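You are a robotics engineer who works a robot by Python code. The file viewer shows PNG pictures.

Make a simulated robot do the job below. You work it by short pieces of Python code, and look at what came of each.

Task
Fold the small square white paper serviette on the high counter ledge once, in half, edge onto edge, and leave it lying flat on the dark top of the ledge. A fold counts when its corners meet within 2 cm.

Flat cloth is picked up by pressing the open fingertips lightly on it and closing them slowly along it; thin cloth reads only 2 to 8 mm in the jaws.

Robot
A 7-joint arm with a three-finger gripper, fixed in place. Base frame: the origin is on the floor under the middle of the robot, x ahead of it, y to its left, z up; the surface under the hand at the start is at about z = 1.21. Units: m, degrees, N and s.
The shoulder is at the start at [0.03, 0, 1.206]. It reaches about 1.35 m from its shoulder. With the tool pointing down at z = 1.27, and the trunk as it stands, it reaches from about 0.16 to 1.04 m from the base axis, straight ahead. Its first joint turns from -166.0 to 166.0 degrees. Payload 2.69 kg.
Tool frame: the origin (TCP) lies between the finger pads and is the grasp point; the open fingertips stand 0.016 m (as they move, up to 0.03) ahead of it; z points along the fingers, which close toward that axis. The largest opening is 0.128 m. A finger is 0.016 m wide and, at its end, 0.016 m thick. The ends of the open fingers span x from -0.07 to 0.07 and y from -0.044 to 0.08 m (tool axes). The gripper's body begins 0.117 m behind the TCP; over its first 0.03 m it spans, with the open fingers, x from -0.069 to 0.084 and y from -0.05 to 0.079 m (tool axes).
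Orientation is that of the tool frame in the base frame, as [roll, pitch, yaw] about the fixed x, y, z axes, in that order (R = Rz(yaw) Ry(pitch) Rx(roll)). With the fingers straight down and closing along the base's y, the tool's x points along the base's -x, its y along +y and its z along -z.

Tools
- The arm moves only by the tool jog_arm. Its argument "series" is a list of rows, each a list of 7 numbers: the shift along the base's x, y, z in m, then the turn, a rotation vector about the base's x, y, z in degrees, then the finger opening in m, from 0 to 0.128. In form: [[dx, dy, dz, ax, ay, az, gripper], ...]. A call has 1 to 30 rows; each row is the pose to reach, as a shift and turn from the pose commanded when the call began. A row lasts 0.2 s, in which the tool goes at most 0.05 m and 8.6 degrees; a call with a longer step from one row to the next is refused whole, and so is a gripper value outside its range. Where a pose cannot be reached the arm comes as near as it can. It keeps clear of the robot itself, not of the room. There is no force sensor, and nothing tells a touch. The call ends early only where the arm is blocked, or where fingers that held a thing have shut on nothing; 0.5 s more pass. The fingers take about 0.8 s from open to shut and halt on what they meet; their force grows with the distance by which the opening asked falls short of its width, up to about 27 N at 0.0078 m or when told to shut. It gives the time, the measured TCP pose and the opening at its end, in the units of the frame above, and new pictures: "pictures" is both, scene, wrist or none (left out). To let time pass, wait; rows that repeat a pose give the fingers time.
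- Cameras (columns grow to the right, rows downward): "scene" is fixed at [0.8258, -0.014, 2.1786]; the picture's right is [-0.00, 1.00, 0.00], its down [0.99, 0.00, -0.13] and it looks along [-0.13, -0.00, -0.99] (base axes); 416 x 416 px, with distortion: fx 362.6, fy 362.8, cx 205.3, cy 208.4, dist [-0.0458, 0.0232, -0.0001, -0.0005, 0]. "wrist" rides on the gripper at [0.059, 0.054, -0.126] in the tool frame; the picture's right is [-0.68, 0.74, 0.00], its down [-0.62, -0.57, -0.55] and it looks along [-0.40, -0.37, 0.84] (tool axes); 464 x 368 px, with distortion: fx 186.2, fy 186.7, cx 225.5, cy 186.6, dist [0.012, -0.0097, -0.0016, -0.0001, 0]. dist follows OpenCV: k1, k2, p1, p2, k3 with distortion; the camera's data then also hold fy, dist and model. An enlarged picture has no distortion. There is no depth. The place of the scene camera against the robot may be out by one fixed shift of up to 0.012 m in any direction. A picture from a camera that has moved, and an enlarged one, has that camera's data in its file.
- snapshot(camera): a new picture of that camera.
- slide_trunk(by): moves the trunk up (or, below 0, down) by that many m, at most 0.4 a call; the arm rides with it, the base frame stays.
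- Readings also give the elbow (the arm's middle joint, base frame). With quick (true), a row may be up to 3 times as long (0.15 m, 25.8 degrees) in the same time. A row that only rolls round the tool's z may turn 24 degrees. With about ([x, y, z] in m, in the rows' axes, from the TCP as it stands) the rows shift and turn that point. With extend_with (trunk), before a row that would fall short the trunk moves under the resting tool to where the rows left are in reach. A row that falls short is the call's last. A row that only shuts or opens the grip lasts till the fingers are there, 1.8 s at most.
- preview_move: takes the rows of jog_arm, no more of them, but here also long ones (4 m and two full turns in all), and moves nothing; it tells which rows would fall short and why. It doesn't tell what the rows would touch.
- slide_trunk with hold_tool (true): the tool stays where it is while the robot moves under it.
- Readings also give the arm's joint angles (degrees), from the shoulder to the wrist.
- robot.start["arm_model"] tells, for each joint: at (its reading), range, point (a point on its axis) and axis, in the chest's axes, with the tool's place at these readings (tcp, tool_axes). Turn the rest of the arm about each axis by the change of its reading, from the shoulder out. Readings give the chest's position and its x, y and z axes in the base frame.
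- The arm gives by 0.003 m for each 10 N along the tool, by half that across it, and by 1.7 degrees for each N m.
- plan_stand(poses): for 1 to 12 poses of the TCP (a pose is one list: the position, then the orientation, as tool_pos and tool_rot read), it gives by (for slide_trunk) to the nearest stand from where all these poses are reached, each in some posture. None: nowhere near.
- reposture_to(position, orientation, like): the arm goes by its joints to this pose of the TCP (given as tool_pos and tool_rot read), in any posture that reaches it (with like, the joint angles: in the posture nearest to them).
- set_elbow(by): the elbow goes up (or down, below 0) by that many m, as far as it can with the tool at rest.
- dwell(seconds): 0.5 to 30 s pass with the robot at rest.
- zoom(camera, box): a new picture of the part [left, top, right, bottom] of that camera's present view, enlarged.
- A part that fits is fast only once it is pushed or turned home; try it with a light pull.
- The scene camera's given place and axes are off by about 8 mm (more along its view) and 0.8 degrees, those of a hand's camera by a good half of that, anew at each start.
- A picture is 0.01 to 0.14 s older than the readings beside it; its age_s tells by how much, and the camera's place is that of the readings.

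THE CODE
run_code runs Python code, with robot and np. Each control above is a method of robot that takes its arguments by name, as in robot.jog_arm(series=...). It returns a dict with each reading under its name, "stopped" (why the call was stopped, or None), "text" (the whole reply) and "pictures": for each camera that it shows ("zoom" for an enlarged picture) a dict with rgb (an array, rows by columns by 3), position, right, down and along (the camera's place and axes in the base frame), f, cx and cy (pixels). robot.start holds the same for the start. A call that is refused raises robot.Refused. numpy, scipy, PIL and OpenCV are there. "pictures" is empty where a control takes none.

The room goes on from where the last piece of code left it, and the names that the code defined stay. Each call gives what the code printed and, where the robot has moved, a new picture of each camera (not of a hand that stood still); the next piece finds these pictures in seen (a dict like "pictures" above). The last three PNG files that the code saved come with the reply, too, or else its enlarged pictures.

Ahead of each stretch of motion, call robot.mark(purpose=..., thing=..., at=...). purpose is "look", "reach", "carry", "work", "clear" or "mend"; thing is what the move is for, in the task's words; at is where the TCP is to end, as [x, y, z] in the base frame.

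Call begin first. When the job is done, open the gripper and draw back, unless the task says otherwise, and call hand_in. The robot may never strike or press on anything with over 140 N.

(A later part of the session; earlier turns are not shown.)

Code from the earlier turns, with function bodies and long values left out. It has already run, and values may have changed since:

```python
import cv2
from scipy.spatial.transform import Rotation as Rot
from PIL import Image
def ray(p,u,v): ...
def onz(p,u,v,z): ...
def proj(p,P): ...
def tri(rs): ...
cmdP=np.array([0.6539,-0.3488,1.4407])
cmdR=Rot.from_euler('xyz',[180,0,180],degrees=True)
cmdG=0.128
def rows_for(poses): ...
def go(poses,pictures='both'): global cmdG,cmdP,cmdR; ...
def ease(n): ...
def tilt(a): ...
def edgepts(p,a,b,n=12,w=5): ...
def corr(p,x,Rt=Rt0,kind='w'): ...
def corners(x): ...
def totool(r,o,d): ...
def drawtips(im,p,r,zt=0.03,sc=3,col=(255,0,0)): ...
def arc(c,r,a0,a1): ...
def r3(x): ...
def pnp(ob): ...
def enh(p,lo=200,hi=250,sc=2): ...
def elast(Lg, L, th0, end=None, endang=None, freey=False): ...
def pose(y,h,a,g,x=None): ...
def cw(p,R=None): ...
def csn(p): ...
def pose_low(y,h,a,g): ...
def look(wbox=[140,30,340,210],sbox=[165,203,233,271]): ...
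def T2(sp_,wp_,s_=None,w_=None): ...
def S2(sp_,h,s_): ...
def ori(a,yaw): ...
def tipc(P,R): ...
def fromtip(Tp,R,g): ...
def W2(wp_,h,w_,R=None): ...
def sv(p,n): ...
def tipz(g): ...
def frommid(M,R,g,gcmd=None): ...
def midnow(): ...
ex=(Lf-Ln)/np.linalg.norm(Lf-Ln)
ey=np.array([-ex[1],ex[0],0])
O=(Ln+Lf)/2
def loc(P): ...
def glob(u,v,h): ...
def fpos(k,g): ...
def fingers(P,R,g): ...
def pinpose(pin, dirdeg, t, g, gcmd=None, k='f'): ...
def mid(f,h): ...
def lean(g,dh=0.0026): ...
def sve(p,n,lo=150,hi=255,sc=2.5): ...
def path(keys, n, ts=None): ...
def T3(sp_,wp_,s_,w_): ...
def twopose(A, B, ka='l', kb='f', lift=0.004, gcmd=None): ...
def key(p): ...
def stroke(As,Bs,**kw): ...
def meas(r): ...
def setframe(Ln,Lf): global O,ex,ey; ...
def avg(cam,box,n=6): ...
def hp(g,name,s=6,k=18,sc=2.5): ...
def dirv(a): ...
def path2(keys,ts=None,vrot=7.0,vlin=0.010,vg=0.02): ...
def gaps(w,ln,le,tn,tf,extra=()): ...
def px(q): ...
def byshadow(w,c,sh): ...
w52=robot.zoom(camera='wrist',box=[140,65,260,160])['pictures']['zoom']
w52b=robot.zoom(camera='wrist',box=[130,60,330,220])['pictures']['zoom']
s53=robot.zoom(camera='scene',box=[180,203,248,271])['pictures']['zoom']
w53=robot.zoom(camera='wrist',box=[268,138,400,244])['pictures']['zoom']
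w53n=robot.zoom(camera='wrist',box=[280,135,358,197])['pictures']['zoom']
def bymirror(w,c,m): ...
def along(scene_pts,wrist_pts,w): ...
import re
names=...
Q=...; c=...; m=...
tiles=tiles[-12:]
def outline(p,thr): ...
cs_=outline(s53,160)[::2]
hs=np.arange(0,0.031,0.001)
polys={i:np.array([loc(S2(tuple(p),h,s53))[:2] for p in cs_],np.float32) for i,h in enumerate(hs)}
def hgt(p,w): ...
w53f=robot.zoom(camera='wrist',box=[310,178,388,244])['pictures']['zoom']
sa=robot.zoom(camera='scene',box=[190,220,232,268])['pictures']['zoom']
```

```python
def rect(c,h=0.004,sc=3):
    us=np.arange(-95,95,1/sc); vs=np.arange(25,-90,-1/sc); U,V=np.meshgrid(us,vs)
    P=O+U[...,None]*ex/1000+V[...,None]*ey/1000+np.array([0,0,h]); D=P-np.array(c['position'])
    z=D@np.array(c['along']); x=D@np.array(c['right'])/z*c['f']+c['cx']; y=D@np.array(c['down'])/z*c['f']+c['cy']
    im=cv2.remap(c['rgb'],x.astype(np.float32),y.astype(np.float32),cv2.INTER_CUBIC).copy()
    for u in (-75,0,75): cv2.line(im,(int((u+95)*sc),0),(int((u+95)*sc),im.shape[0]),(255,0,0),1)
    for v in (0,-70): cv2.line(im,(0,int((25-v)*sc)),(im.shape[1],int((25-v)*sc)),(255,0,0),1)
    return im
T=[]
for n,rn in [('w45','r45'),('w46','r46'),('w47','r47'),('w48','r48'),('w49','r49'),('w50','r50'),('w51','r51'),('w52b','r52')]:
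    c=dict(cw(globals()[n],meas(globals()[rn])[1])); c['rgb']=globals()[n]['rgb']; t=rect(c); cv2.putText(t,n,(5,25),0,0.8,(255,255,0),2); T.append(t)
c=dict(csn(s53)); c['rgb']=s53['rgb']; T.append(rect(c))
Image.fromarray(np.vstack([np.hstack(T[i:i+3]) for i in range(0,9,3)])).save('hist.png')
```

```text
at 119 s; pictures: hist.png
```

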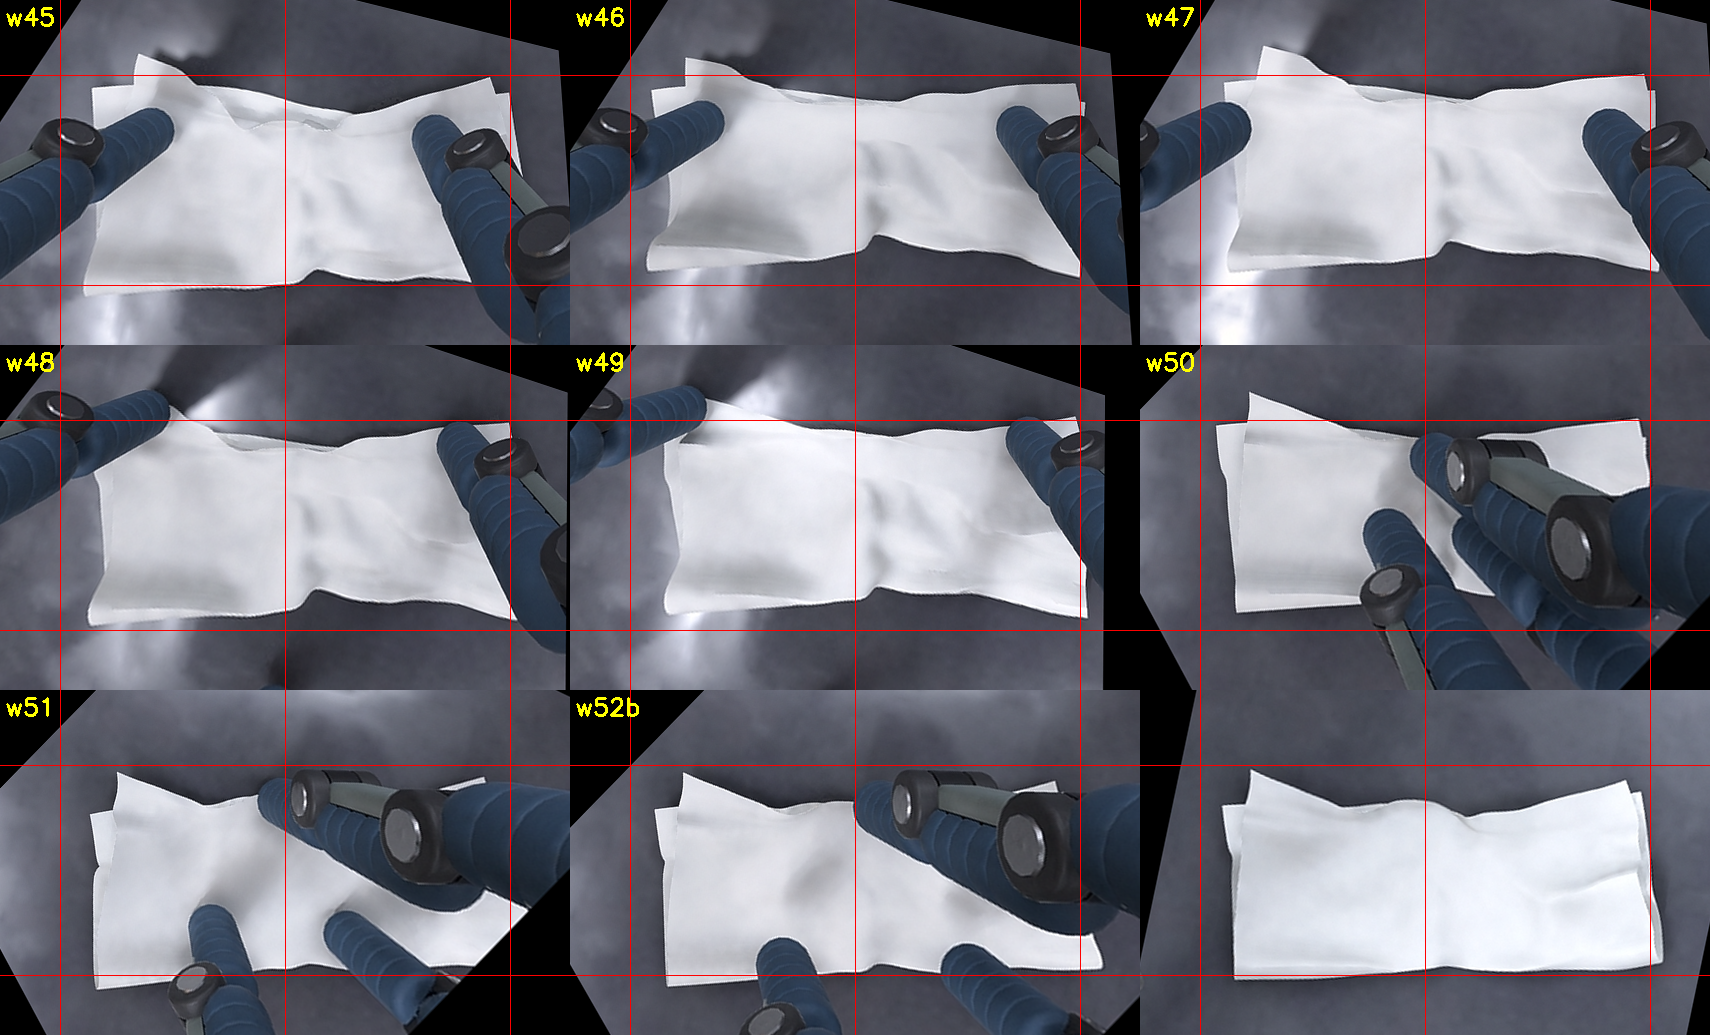

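```python
kw=dict(ka='s',kb='l',lift=0.005)
pre=twopose(glob(57,-17,16),glob(61,-57,16),**kw)
hi=twopose(glob(40,-22,34),glob(44,-62,34),**kw)
print({k:loc(v) for k,v in fingers(*pre).items()},pre[2],pre[1].as_euler('xyz',degrees=True))
ps=path2([key(hi),key(pre)],ts=[0,0.72,1],vrot=7.0,vlin=0.028)
for p in ps: print({k:loc(v) for k,v in fingers(*p).items()})
robot.mark(purpose='mend',thing='paper serviette',at=[float(x) for x in pre[0]])
r54=go(ps)
w54=robot.zoom(camera='wrist',box=[120,60,340,240])['pictures']['zoom']; sv(w54,'w54.png')
print({k:loc(v) for k,v in fingers(*meas(r54)).items()})
```

```text
{'s': array([ 57., -17.,  16.]), 'l': array([ 61., -57.,  16.]), 'f': array([ 93.3, -33.6,  21. ])} 0.030418387161411167 [-175.84972596    7.1449327  -131.62652069]
{'s': array([-121. ,  -58.9,   34.3]), 'l': array([-146.6, -104.1,   34.2]), 'f': array([ -94.6, -103.7,   34.7])}
{'s': array([-99.7, -53.5,  34.5]), 'l': array([-120.2,  -99.3,   34.1]), 'f': array([-70.3, -94.2,  35.5])}
{'s': array([-78.2, -48.4,  34.5]), 'l': array([-93.7, -94.2,  34. ]), 'f': array([-46.3, -84.7,  36.3])}
{'s': array([-56.4, -43.5,  34.5]), 'l': array([-67.1, -88.8,  33.9]), 'f': array([-22.6, -75.3,  37.1])}
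{'s': array([-34.3, -38.6,  34.4]), 'l': array([-40.5, -83. ,  33.9]), 'f': array([  0.8, -66.2,  37.7])}
{'s': array([-12. , -33.9,  34.3]), 'l': array([-14.1, -76.9,  33.9]), 'f': array([ 24. , -57.2,  38.3])}
{'s': array([ 10.8, -29. ,  34.1]), 'l': array([ 12.1, -70.5,  34. ]), 'f': array([ 47.1, -48.6,  38.7])}
{'s': array([ 33.9, -23.6,  34. ]), 'l': array([ 37.7, -63.8,  34. ]), 'f': array([ 70.2, -40.5,  39. ])}
{'s': array([ 54.2, -17.9,  24.1]), 'l': array([ 58.2, -57.9,  24.1]), 'f': array([ 90.5, -34.5,  29.1])}
{'s': array([ 57., -17.,  16.]), 'l': array([ 61., -57.,  16.]), 'f': array([ 93.3, -33.6,  21. ])}
clock: 120.9
tool_pos: [0.8359, 0.0239, 1.2583]
tool_rot: [-175.9, 7.0, -131.6]
gripper_width: 0.0319
joint angles: [-0.8, 15.8, 20.5, 73.6, 2.7, 62.4, -48.6]
elbow: [0.3012, 0.0064, 1.6687]
joints allow a turn about the tool's z of: [220.0, -120.0]
trunk travel left (down, up): [-0.153, 0.197]
chest position: [0.0008, 0.0002, 1.2048]
chest axes: [[1.0, 0.0001, -0.0002], [-0.0001, 1.0, -0.0001], [0.0002, 0.0001, 1.0]]
stopped None cmd [0.8361 0.0218 1.2581] err [-0.0002  0.0021  0.0002]
{'s': array([ 56.7, -14.3,  16.2]), 'l': array([ 60.9, -55.6,  16.2]), 'f': array([ 94.2, -31.4,  21.2])}
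at 121 s; pictures: scene, wrist, w54.png
```

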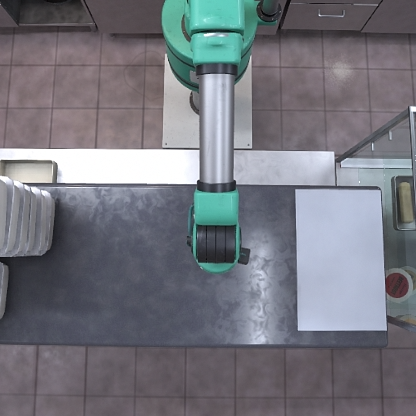

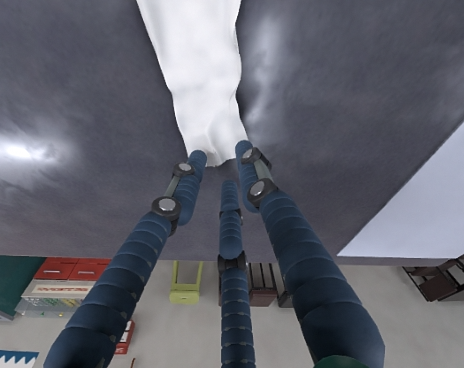

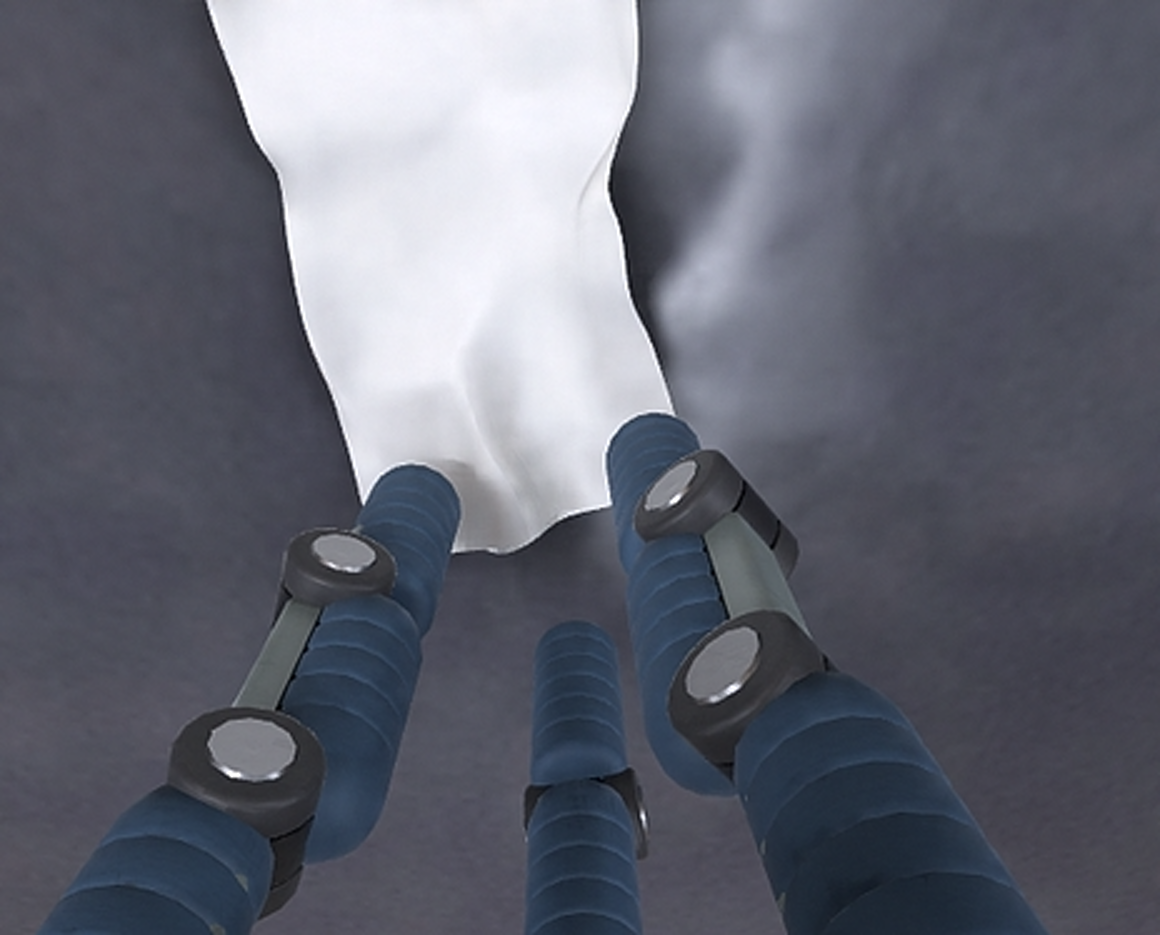

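```python
A0=np.array([56,-18.]);B0=np.array([60,-59.3]);A1=np.array([56,-13.]);B1=np.array([61.5,-67.8]); hp=-3.8
dn_=[twopose(glob(*A0,h),glob(*B0,h),gcmd=cmdG,**kw) for h in (9,3,-1,-3,hp)]
tt=np.linspace(0,1,6)
st=stroke([(*(A0+(A1-A0)*t),hp) for t in tt],[(*(B0+(B1-B0)*t),hp) for t in tt],**kw)
print([round(p[2],4) for p in st])
robot.mark(purpose='mend',thing='paper serviette',at=[float(x) for x in st[-1][0]])
r55=go(dn_+st)
w55=robot.zoom(camera='wrist',box=[110,0,340,200])['pictures']['zoom']; sv(w55,'w55.png')
print({k:loc(v) for k,v in fingers(*meas(r55)).items()})
def rw(w,r): c=dict(cw(w,meas(r)[1])); c['rgb']=w['rgb']; return rect(c)
c=dict(csn(s53)); c['rgb']=s53['rgb']; R53=rect(c)
Image.fromarray(np.hstack([R53,rw(w54,r54),rw(w55,r55)])).save('hist.png')
```

```text
[np.float64(0.035), np.float64(0.0382), np.float64(0.0413), np.float64(0.0445), np.float64(0.0476), np.float64(0.0476)]
clock: 123.8
tool_pos: [0.8417, 0.0197, 1.2428]
tool_rot: [-177.1, 5.2, -131.7]
gripper_width: 0.0472
joint angles: [-0.8, 18.2, 20.2, 72.0, 2.0, 64.0, -48.2]
elbow: [0.3228, 0.0035, 1.6561]
joints allow a turn about the tool's z of: [220.0, -120.0]
trunk travel left (down, up): [-0.153, 0.197]
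chest position: [0.0003, 0.0001, 1.2048]
chest axes: [[1.0, 0.0001, 0.0002], [-0.0001, 1.0, 0.0], [-0.0002, 0.0, 1.0]]
stopped None cmd [0.8418 0.0201 1.2384] err [-0.0001 -0.0004  0.0044]
{'s': array([ 55.8, -13.5,   0.7]), 'l': array([ 61.3, -67.9,   0.6]), 'f': array([105.5, -36. ,   5.6])}
at 124 s; pictures: scene, wrist, w55.png, hist.png
```

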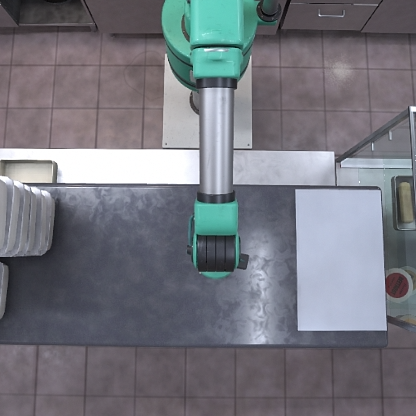

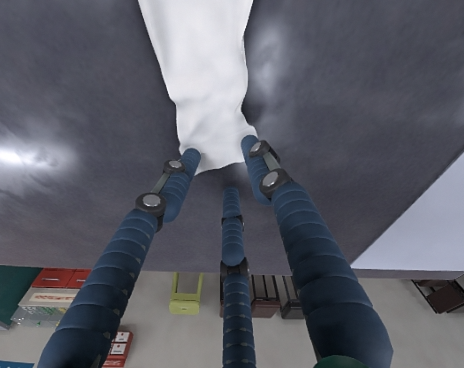

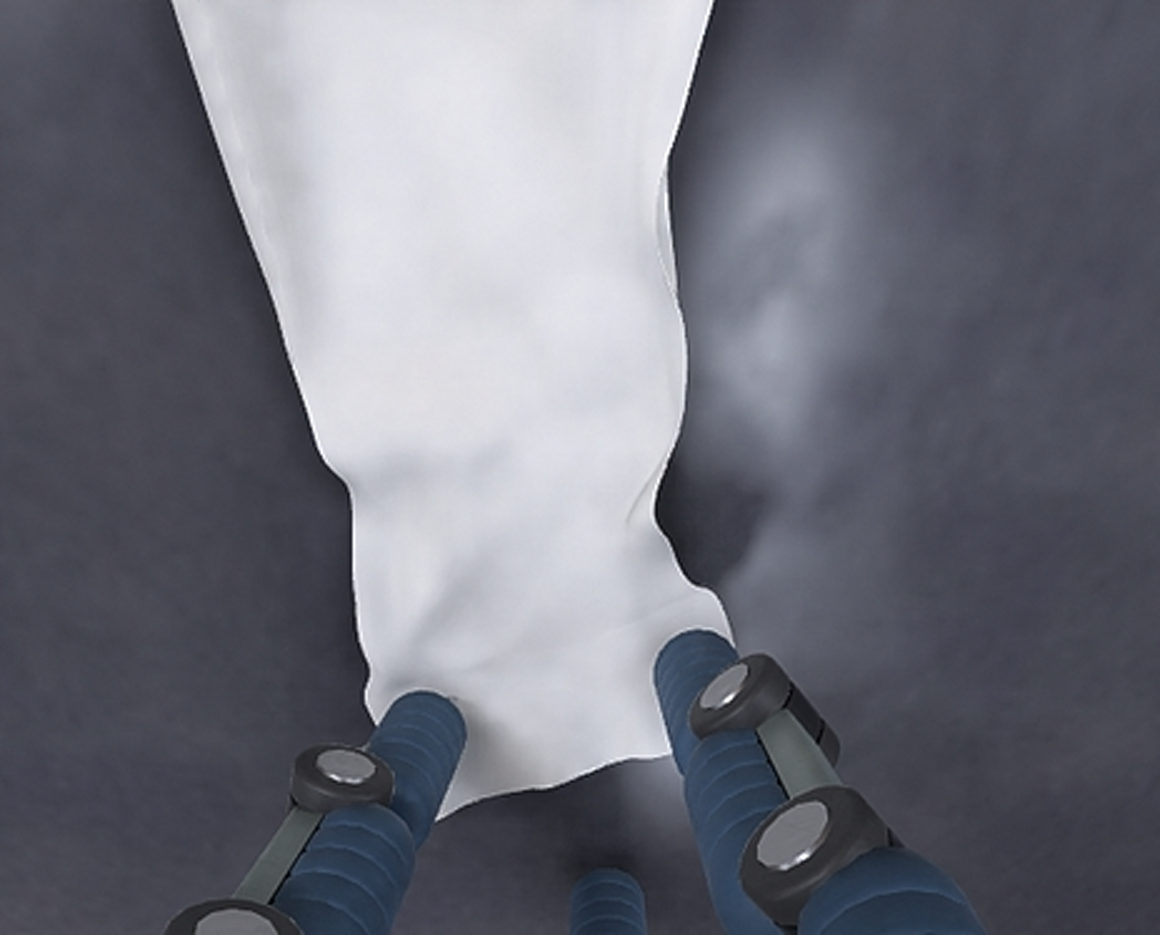

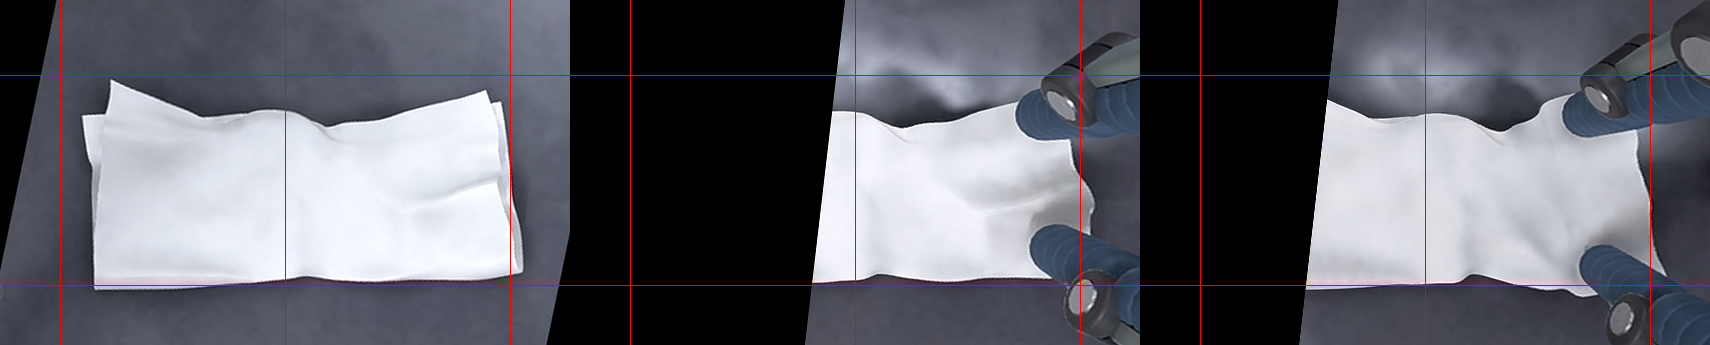

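```python
Rv=Rot.from_euler('xyz',[180,0,-150],degrees=True)
Pt=np.array([0.66,-0.095,1.275])
k0=key((cmdP,cmdR,cmdG))
up=[(cmdP+np.array([0,0,z]),cmdR,cmdG) for z in (0.003,0.008,0.018)]
sav=(cmdP.copy(),cmdR,cmdG)
cmdP=up[-1][0]
rest=path2([(k0[0]+np.array([-0.012,-0.008,0.042]),cmdR,cmdG),key((Pt,Rv,cmdG))],ts=[0,0.2,1],vlin=0.03)
cmdP=sav[0]
robot.mark(purpose='clear',thing='paper serviette',at=[float(x) for x in Pt])
r56=go(up+rest)
s56=robot.zoom(camera='scene',box=[180,203,248,271])['pictures']['zoom']; sv(s56,'s56.png')
def area(s):
    c=outline(s,165)[::3]; Q=np.array([loc(S2(tuple(p),0.005,s))[:2] for p in c],np.float32)
    return round(cv2.contourArea(Q)/22500,3),round(cv2.contourArea(cv2.convexHull(Q))/22500,3),cv2.minAreaRect(Q)
print(area(s53),area(s56))
def rs(s): c=dict(csn(s)); c['rgb']=s['rgb']; return rect(c)
Image.fromarray(np.hstack([R53,rs(s56)])).save('hist.png')
```

```text
clock: 126.7
tool_pos: [0.6613, -0.0943, 1.2762]
tool_rot: [-180.0, 0.2, -149.7]
gripper_width: 0.0472
joint angles: [8.6, 0.2, 23.2, 90.0, 0.1, 66.5, -38.9]
elbow: [0.1829, -0.0217, 1.7165]
joints allow a turn about the tool's z of: [210.0, -130.0]
trunk travel left (down, up): [-0.153, 0.197]
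chest position: [0.0007, 0.0003, 1.2048]
chest axes: [[1.0, 0.0, -0.0002], [0.0, 1.0, -0.0002], [0.0002, 0.0002, 1.0]]
stopped None cmd [ 0.66  -0.095  1.275] err [0.0013 0.0007 0.0012]
(0.357, 0.414, ((5.663108825683594, -34.76917266845703), (145.11207580566406, 69.8282241821289), 1.5896192789077759)) (0.347, 0.411, ((12.07818603515625, -38.46644973754883), (70.3577880859375, 141.7327880859375), 87.74272155761719))
at 127 s; pictures: scene, wrist, s56.png, hist.png
```

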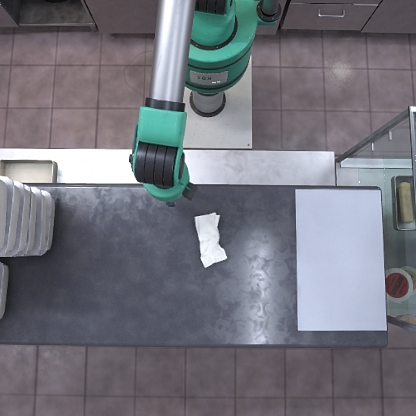

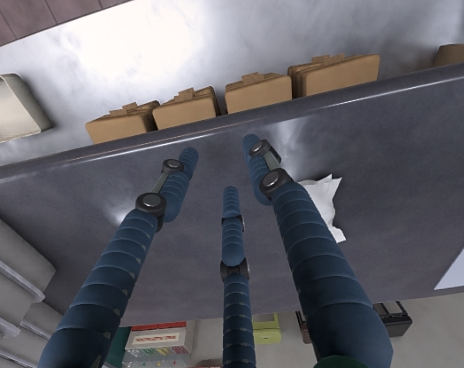

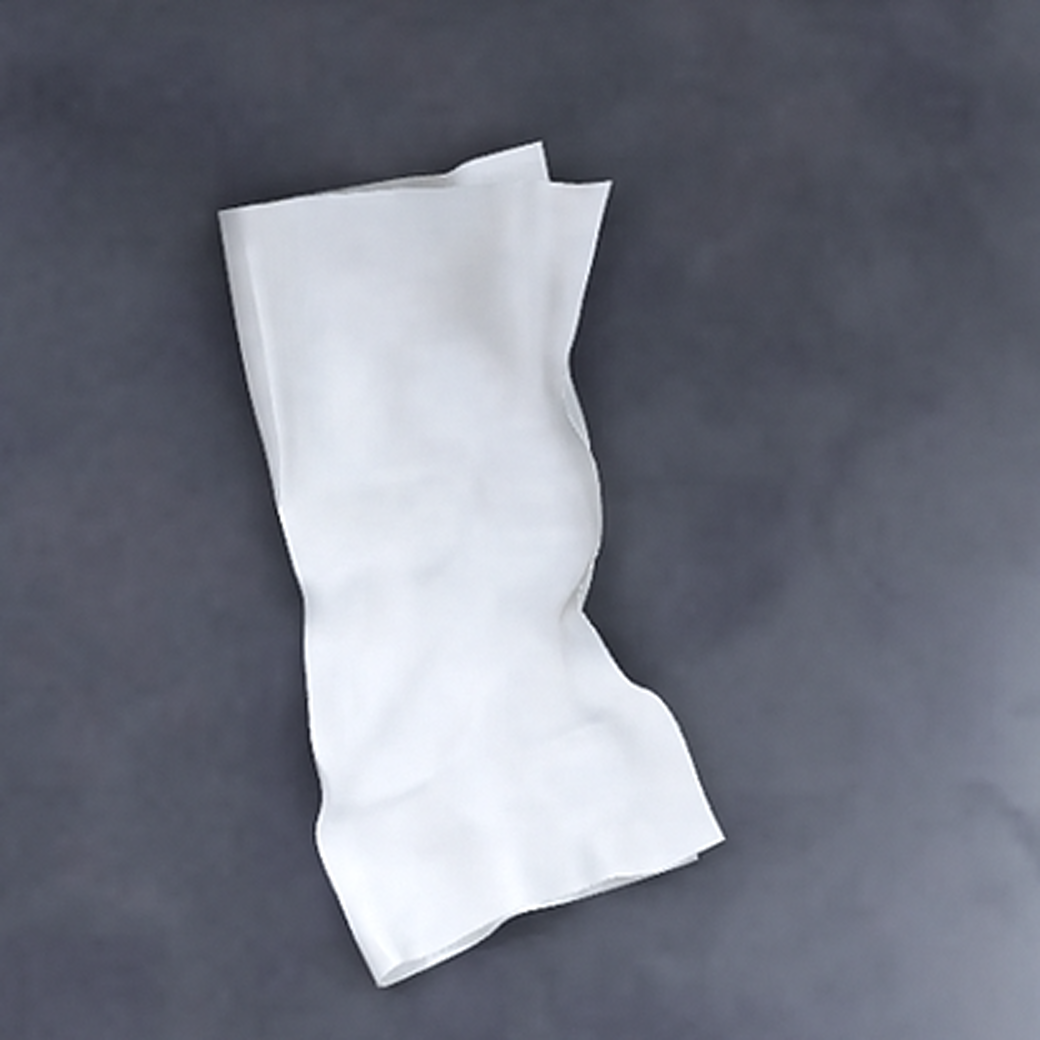

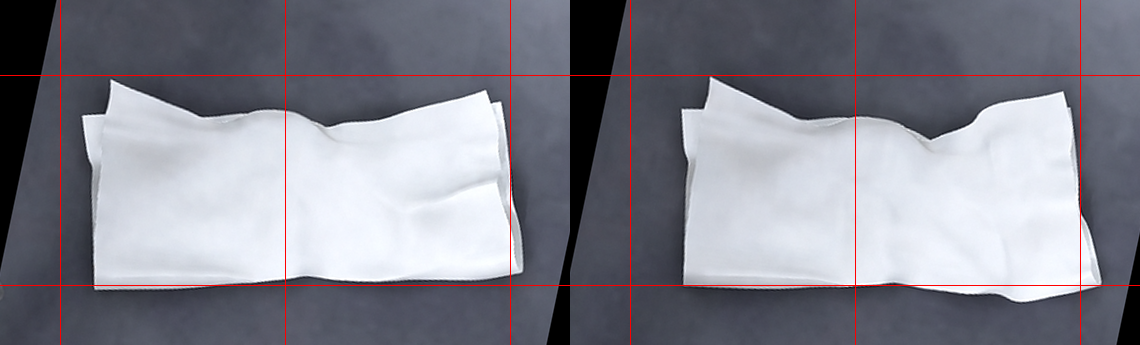

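```python
w56=robot.zoom(camera='wrist',box=[275,165,380,250])['pictures']['zoom']; sv(w56,'w56.png'); sve(s56,'s56e.png',170,255)
Image.fromarray(robot.start['pictures']['wrist']['rgb']).save('w0.png')
```

```text
at 127 s; pictures: w56.png, s56e.png, w0.png
```

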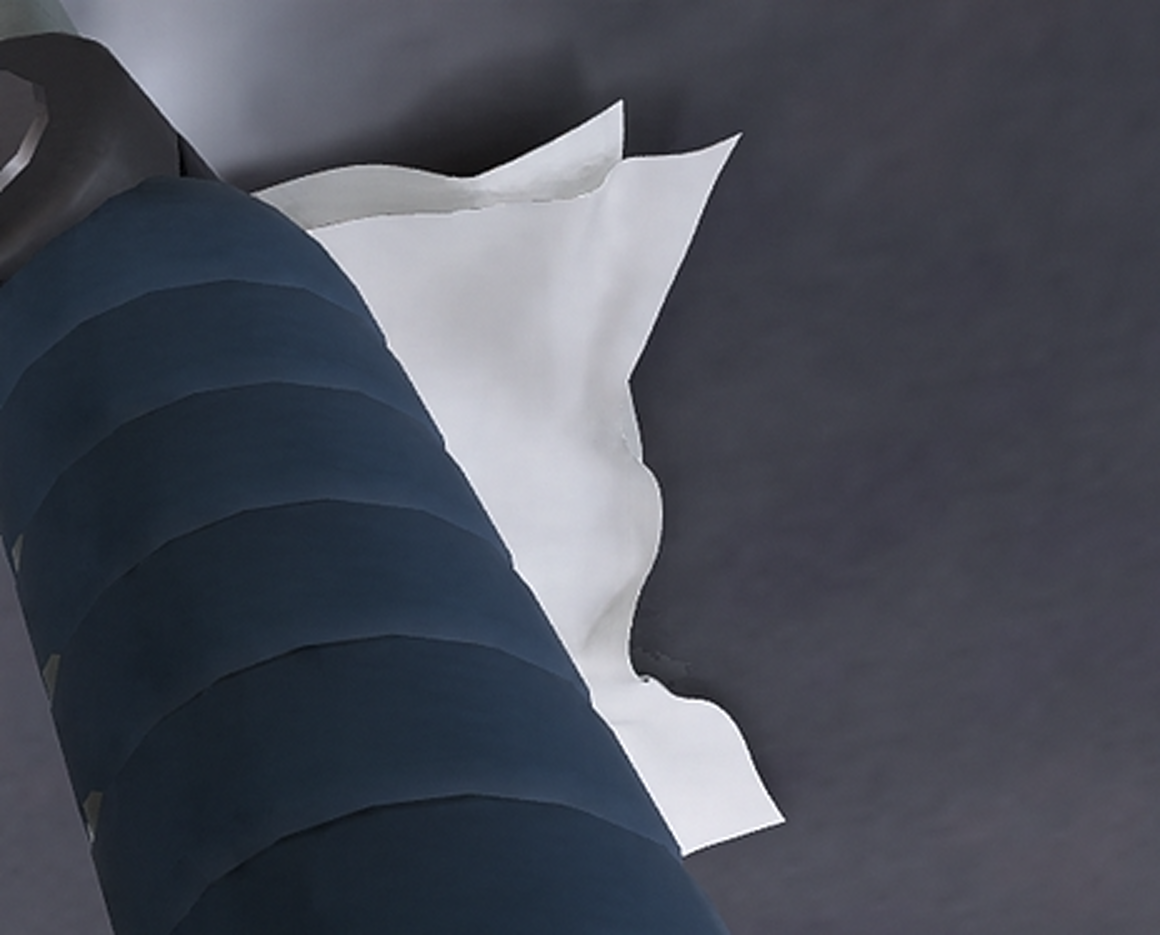

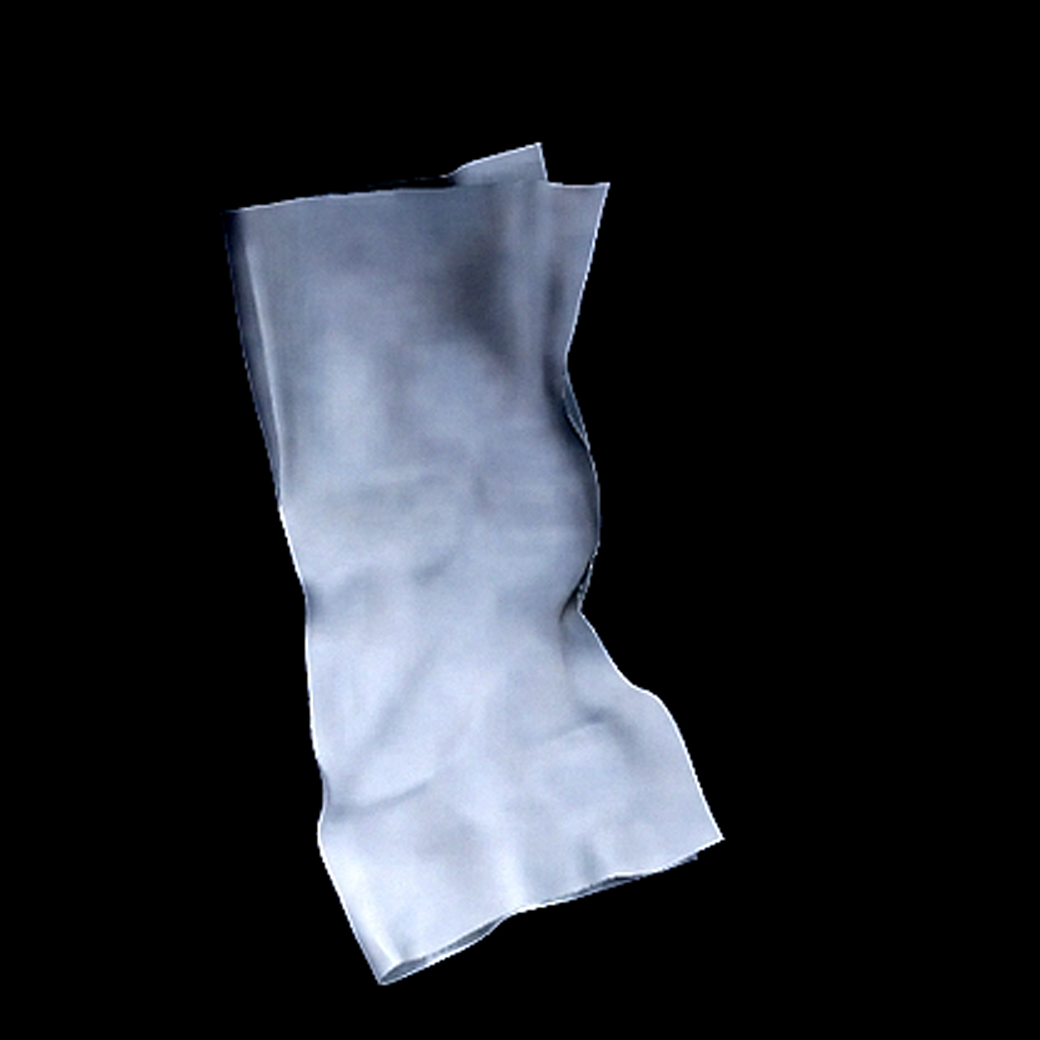

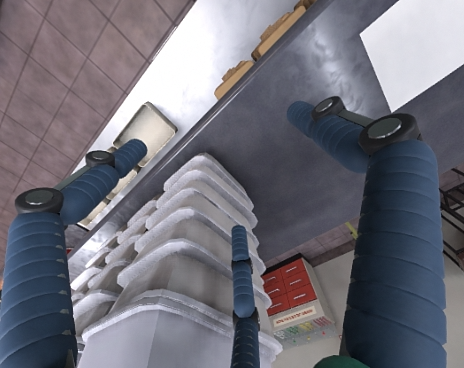

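```python
pp={'low near':((541,141),(622,99)),'top near':((612,181),(743,132)),'top far':((725,839),(785,822))}
res={k:T3(a,b,s56,w56) for k,(a,b) in pp.items()}; print(res)
print('near',np.linalg.norm(res['low near'][0]-res['top near'][0]),'low far',loc(S2((698,859),0.001,s56)))
Rv=Rot.from_euler('xyz',[180,0,-122],degrees=True); Pt=np.array([0.675,-0.15,1.345])
robot.mark(purpose='clear',thing='paper serviette',at=[float(x) for x in Pt])
r57=go(path2([key((Pt,Rv,0.128))],vlin=0.025))
s57=robot.zoom(camera='scene',box=[180,203,248,271])['pictures']['zoom']; sv(s57,'s57.png')
c=r57['pictures']['wrist']; D=glob(12,-38,3)-np.array(c['position']); z=D@np.array(c['along']); x=D@np.array(c['right'])/z*c['f']+c['cx']; y=D@np.array(c['down'])/z*c['f']+c['cy']
w57=robot.zoom(camera='wrist',box=[int(x-60),int(y-50),int(x+66),int(y+50)])['pictures']['zoom']; sv(w57,'w57.png')
```

```text
{'low near': (array([-57.3, -11.7,   8.7]), np.float64(0.0005)), 'top near': (array([-47.8,  -0.7,   8.3]), np.float64(0.0003)), 'top far': (array([69.2, -5.4,  5.6]), np.float64(0.0001))}
near 14.539944979263161 low far [ 71.8 -10.5   1. ]
clock: 128.5
tool_pos: [0.6746, -0.1511, 1.3459]
tool_rot: [-179.9, 0.2, -122.1]
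gripper_width: 0.1279
joint angles: [13.2, 2.9, 19.2, 83.5, 0.3, 74.3, -71.2]
elbow: [0.1882, -0.0352, 1.719]
joints allow a turn about the tool's z of: [240.0, -100.0]
trunk travel left (down, up): [-0.153, 0.197]
chest position: [0.0007, 0.0, 1.2048]
chest axes: [[1.0, 0.0, -0.0002], [0.0, 1.0, 0.0001], [0.0002, -0.0001, 1.0]]
stopped None cmd [ 0.675 -0.15   1.345] err [-0.0004 -0.0011  0.0009]
at 128 s; pictures: scene, wrist, s57.png, w57.png
```

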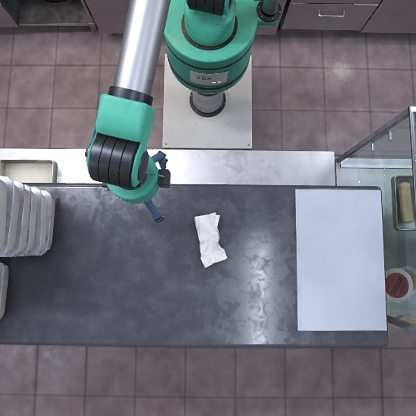

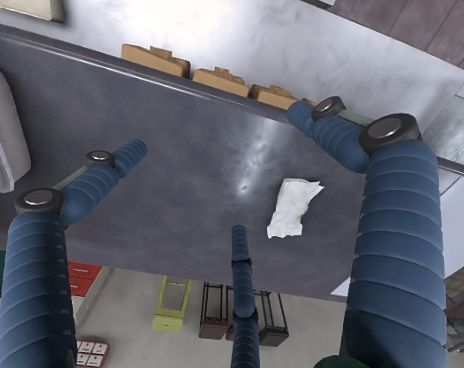

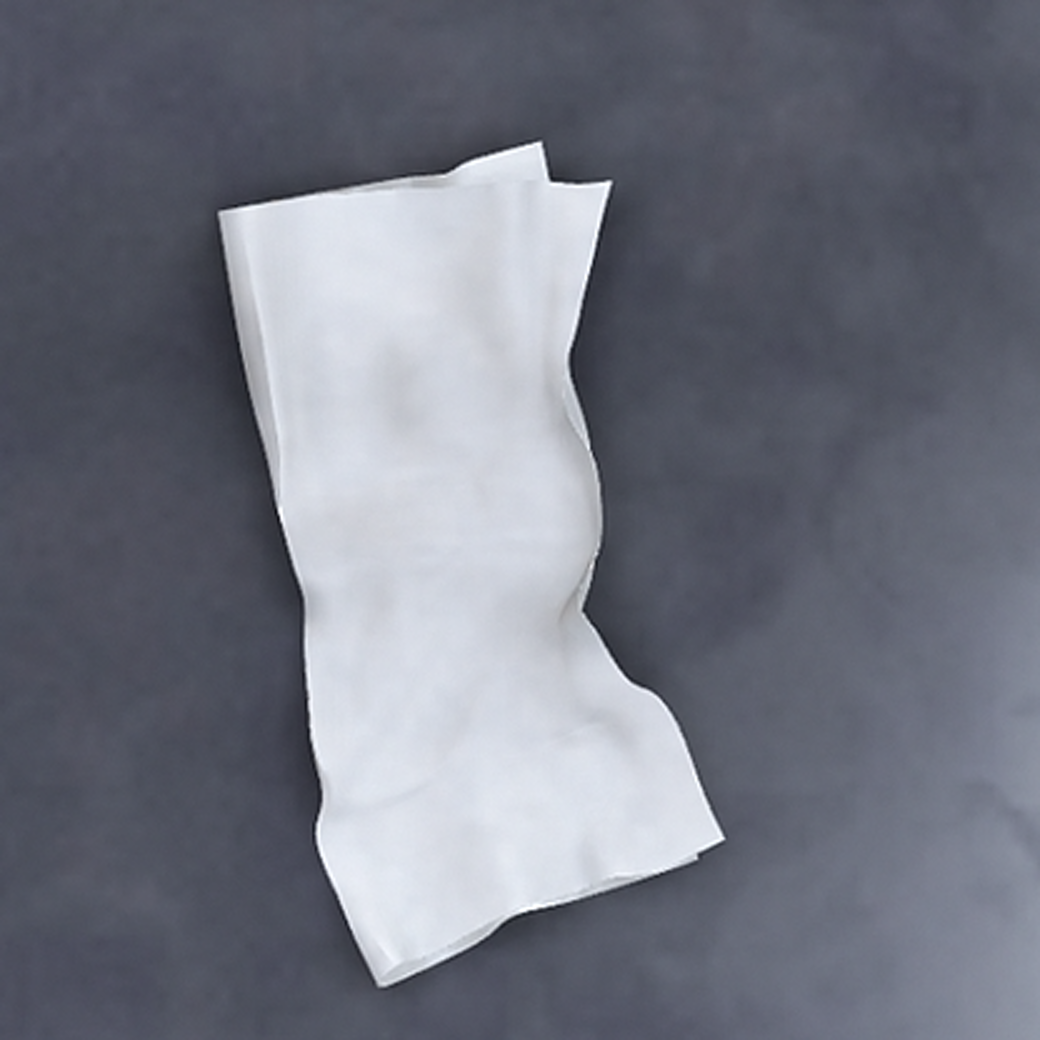

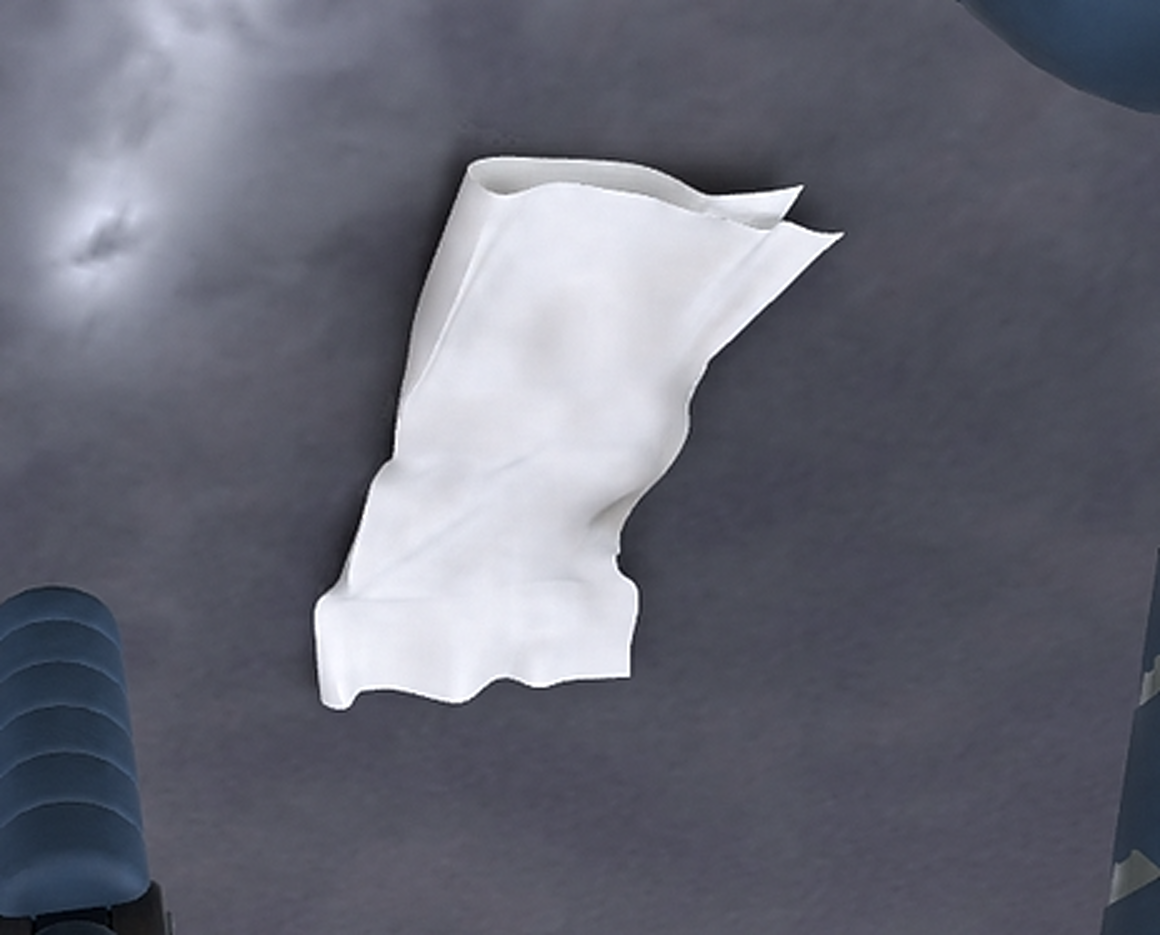

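```python
pp={'low near':((541,141),(804,184)),'top near':((612,181),(845,233)),'top far':((725,839),(630,677)),'near ridge':((520,181),(765,231)),'near fold top':((240,208),(500,197)),'far ridge':((505,917),(457,702)),'far fold top':((395,964),(338,710))}
res={k:T3(a,b,s57,w57) for k,(a,b) in pp.items()}
for k,v in res.items(): print(k,v)
print('near',np.linalg.norm(res['low near'][0]-res['top near'][0]),'far',np.linalg.norm(res['top far'][0]-loc(S2((698,859),0.001,s57))),area(s57))
a=robot.start['pictures']['scene']['rgb']; b=robot.snapshot(camera='scene')['pictures']['scene']['rgb']
Image.fromarray(cv2.resize(np.hstack([a,b]),None,fx=1.7,fy=1.7,interpolation=cv2.INTER_CUBIC)).save('cmp.png')
```

```text
low near (array([-57.6, -11.4,   5.3]), np.float64(0.0004))
top near (array([-48. ,  -0.6,   5.3]), np.float64(0.0006))
top far (array([69.5, -5.6,  3.3]), np.float64(0.0008))
near ridge (array([-50.6, -17.2,   9.6]), np.float64(0.0015))
near fold top (array([-56.1, -66.3,  11.8]), np.float64(0.0006))
far ridge (array([ 74.1, -45.1,   8.6]), np.float64(0.0019))
far fold top (array([ 78.9, -67.4,   7.1]), np.float64(0.0025))
near 14.449913494550756 far 5.881326381013044 (0.347, 0.413, ((12.084716796875, -38.33344650268555), (70.47370147705078, 141.80918884277344), 87.6527328491211))
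at 128 s; pictures: cmp.png
```

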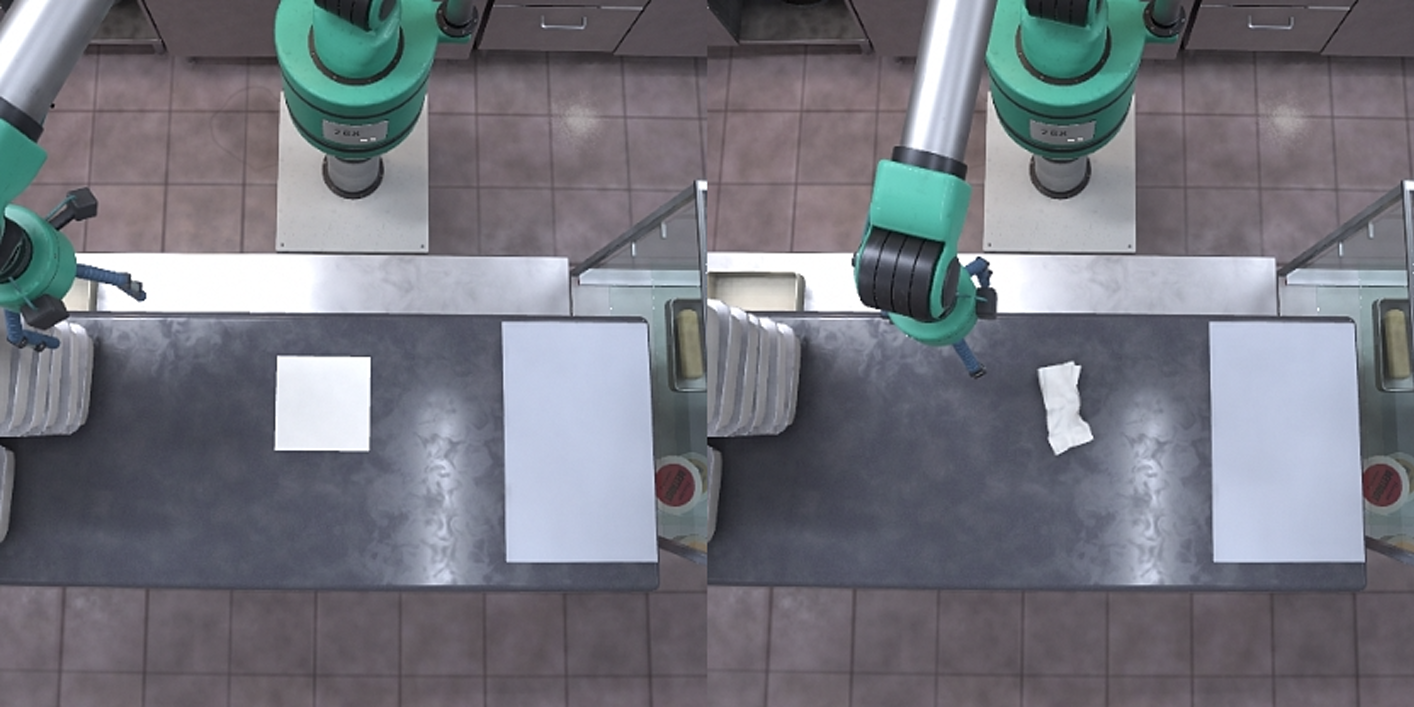

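Request:
hand_in()

```text
Handed in.
```

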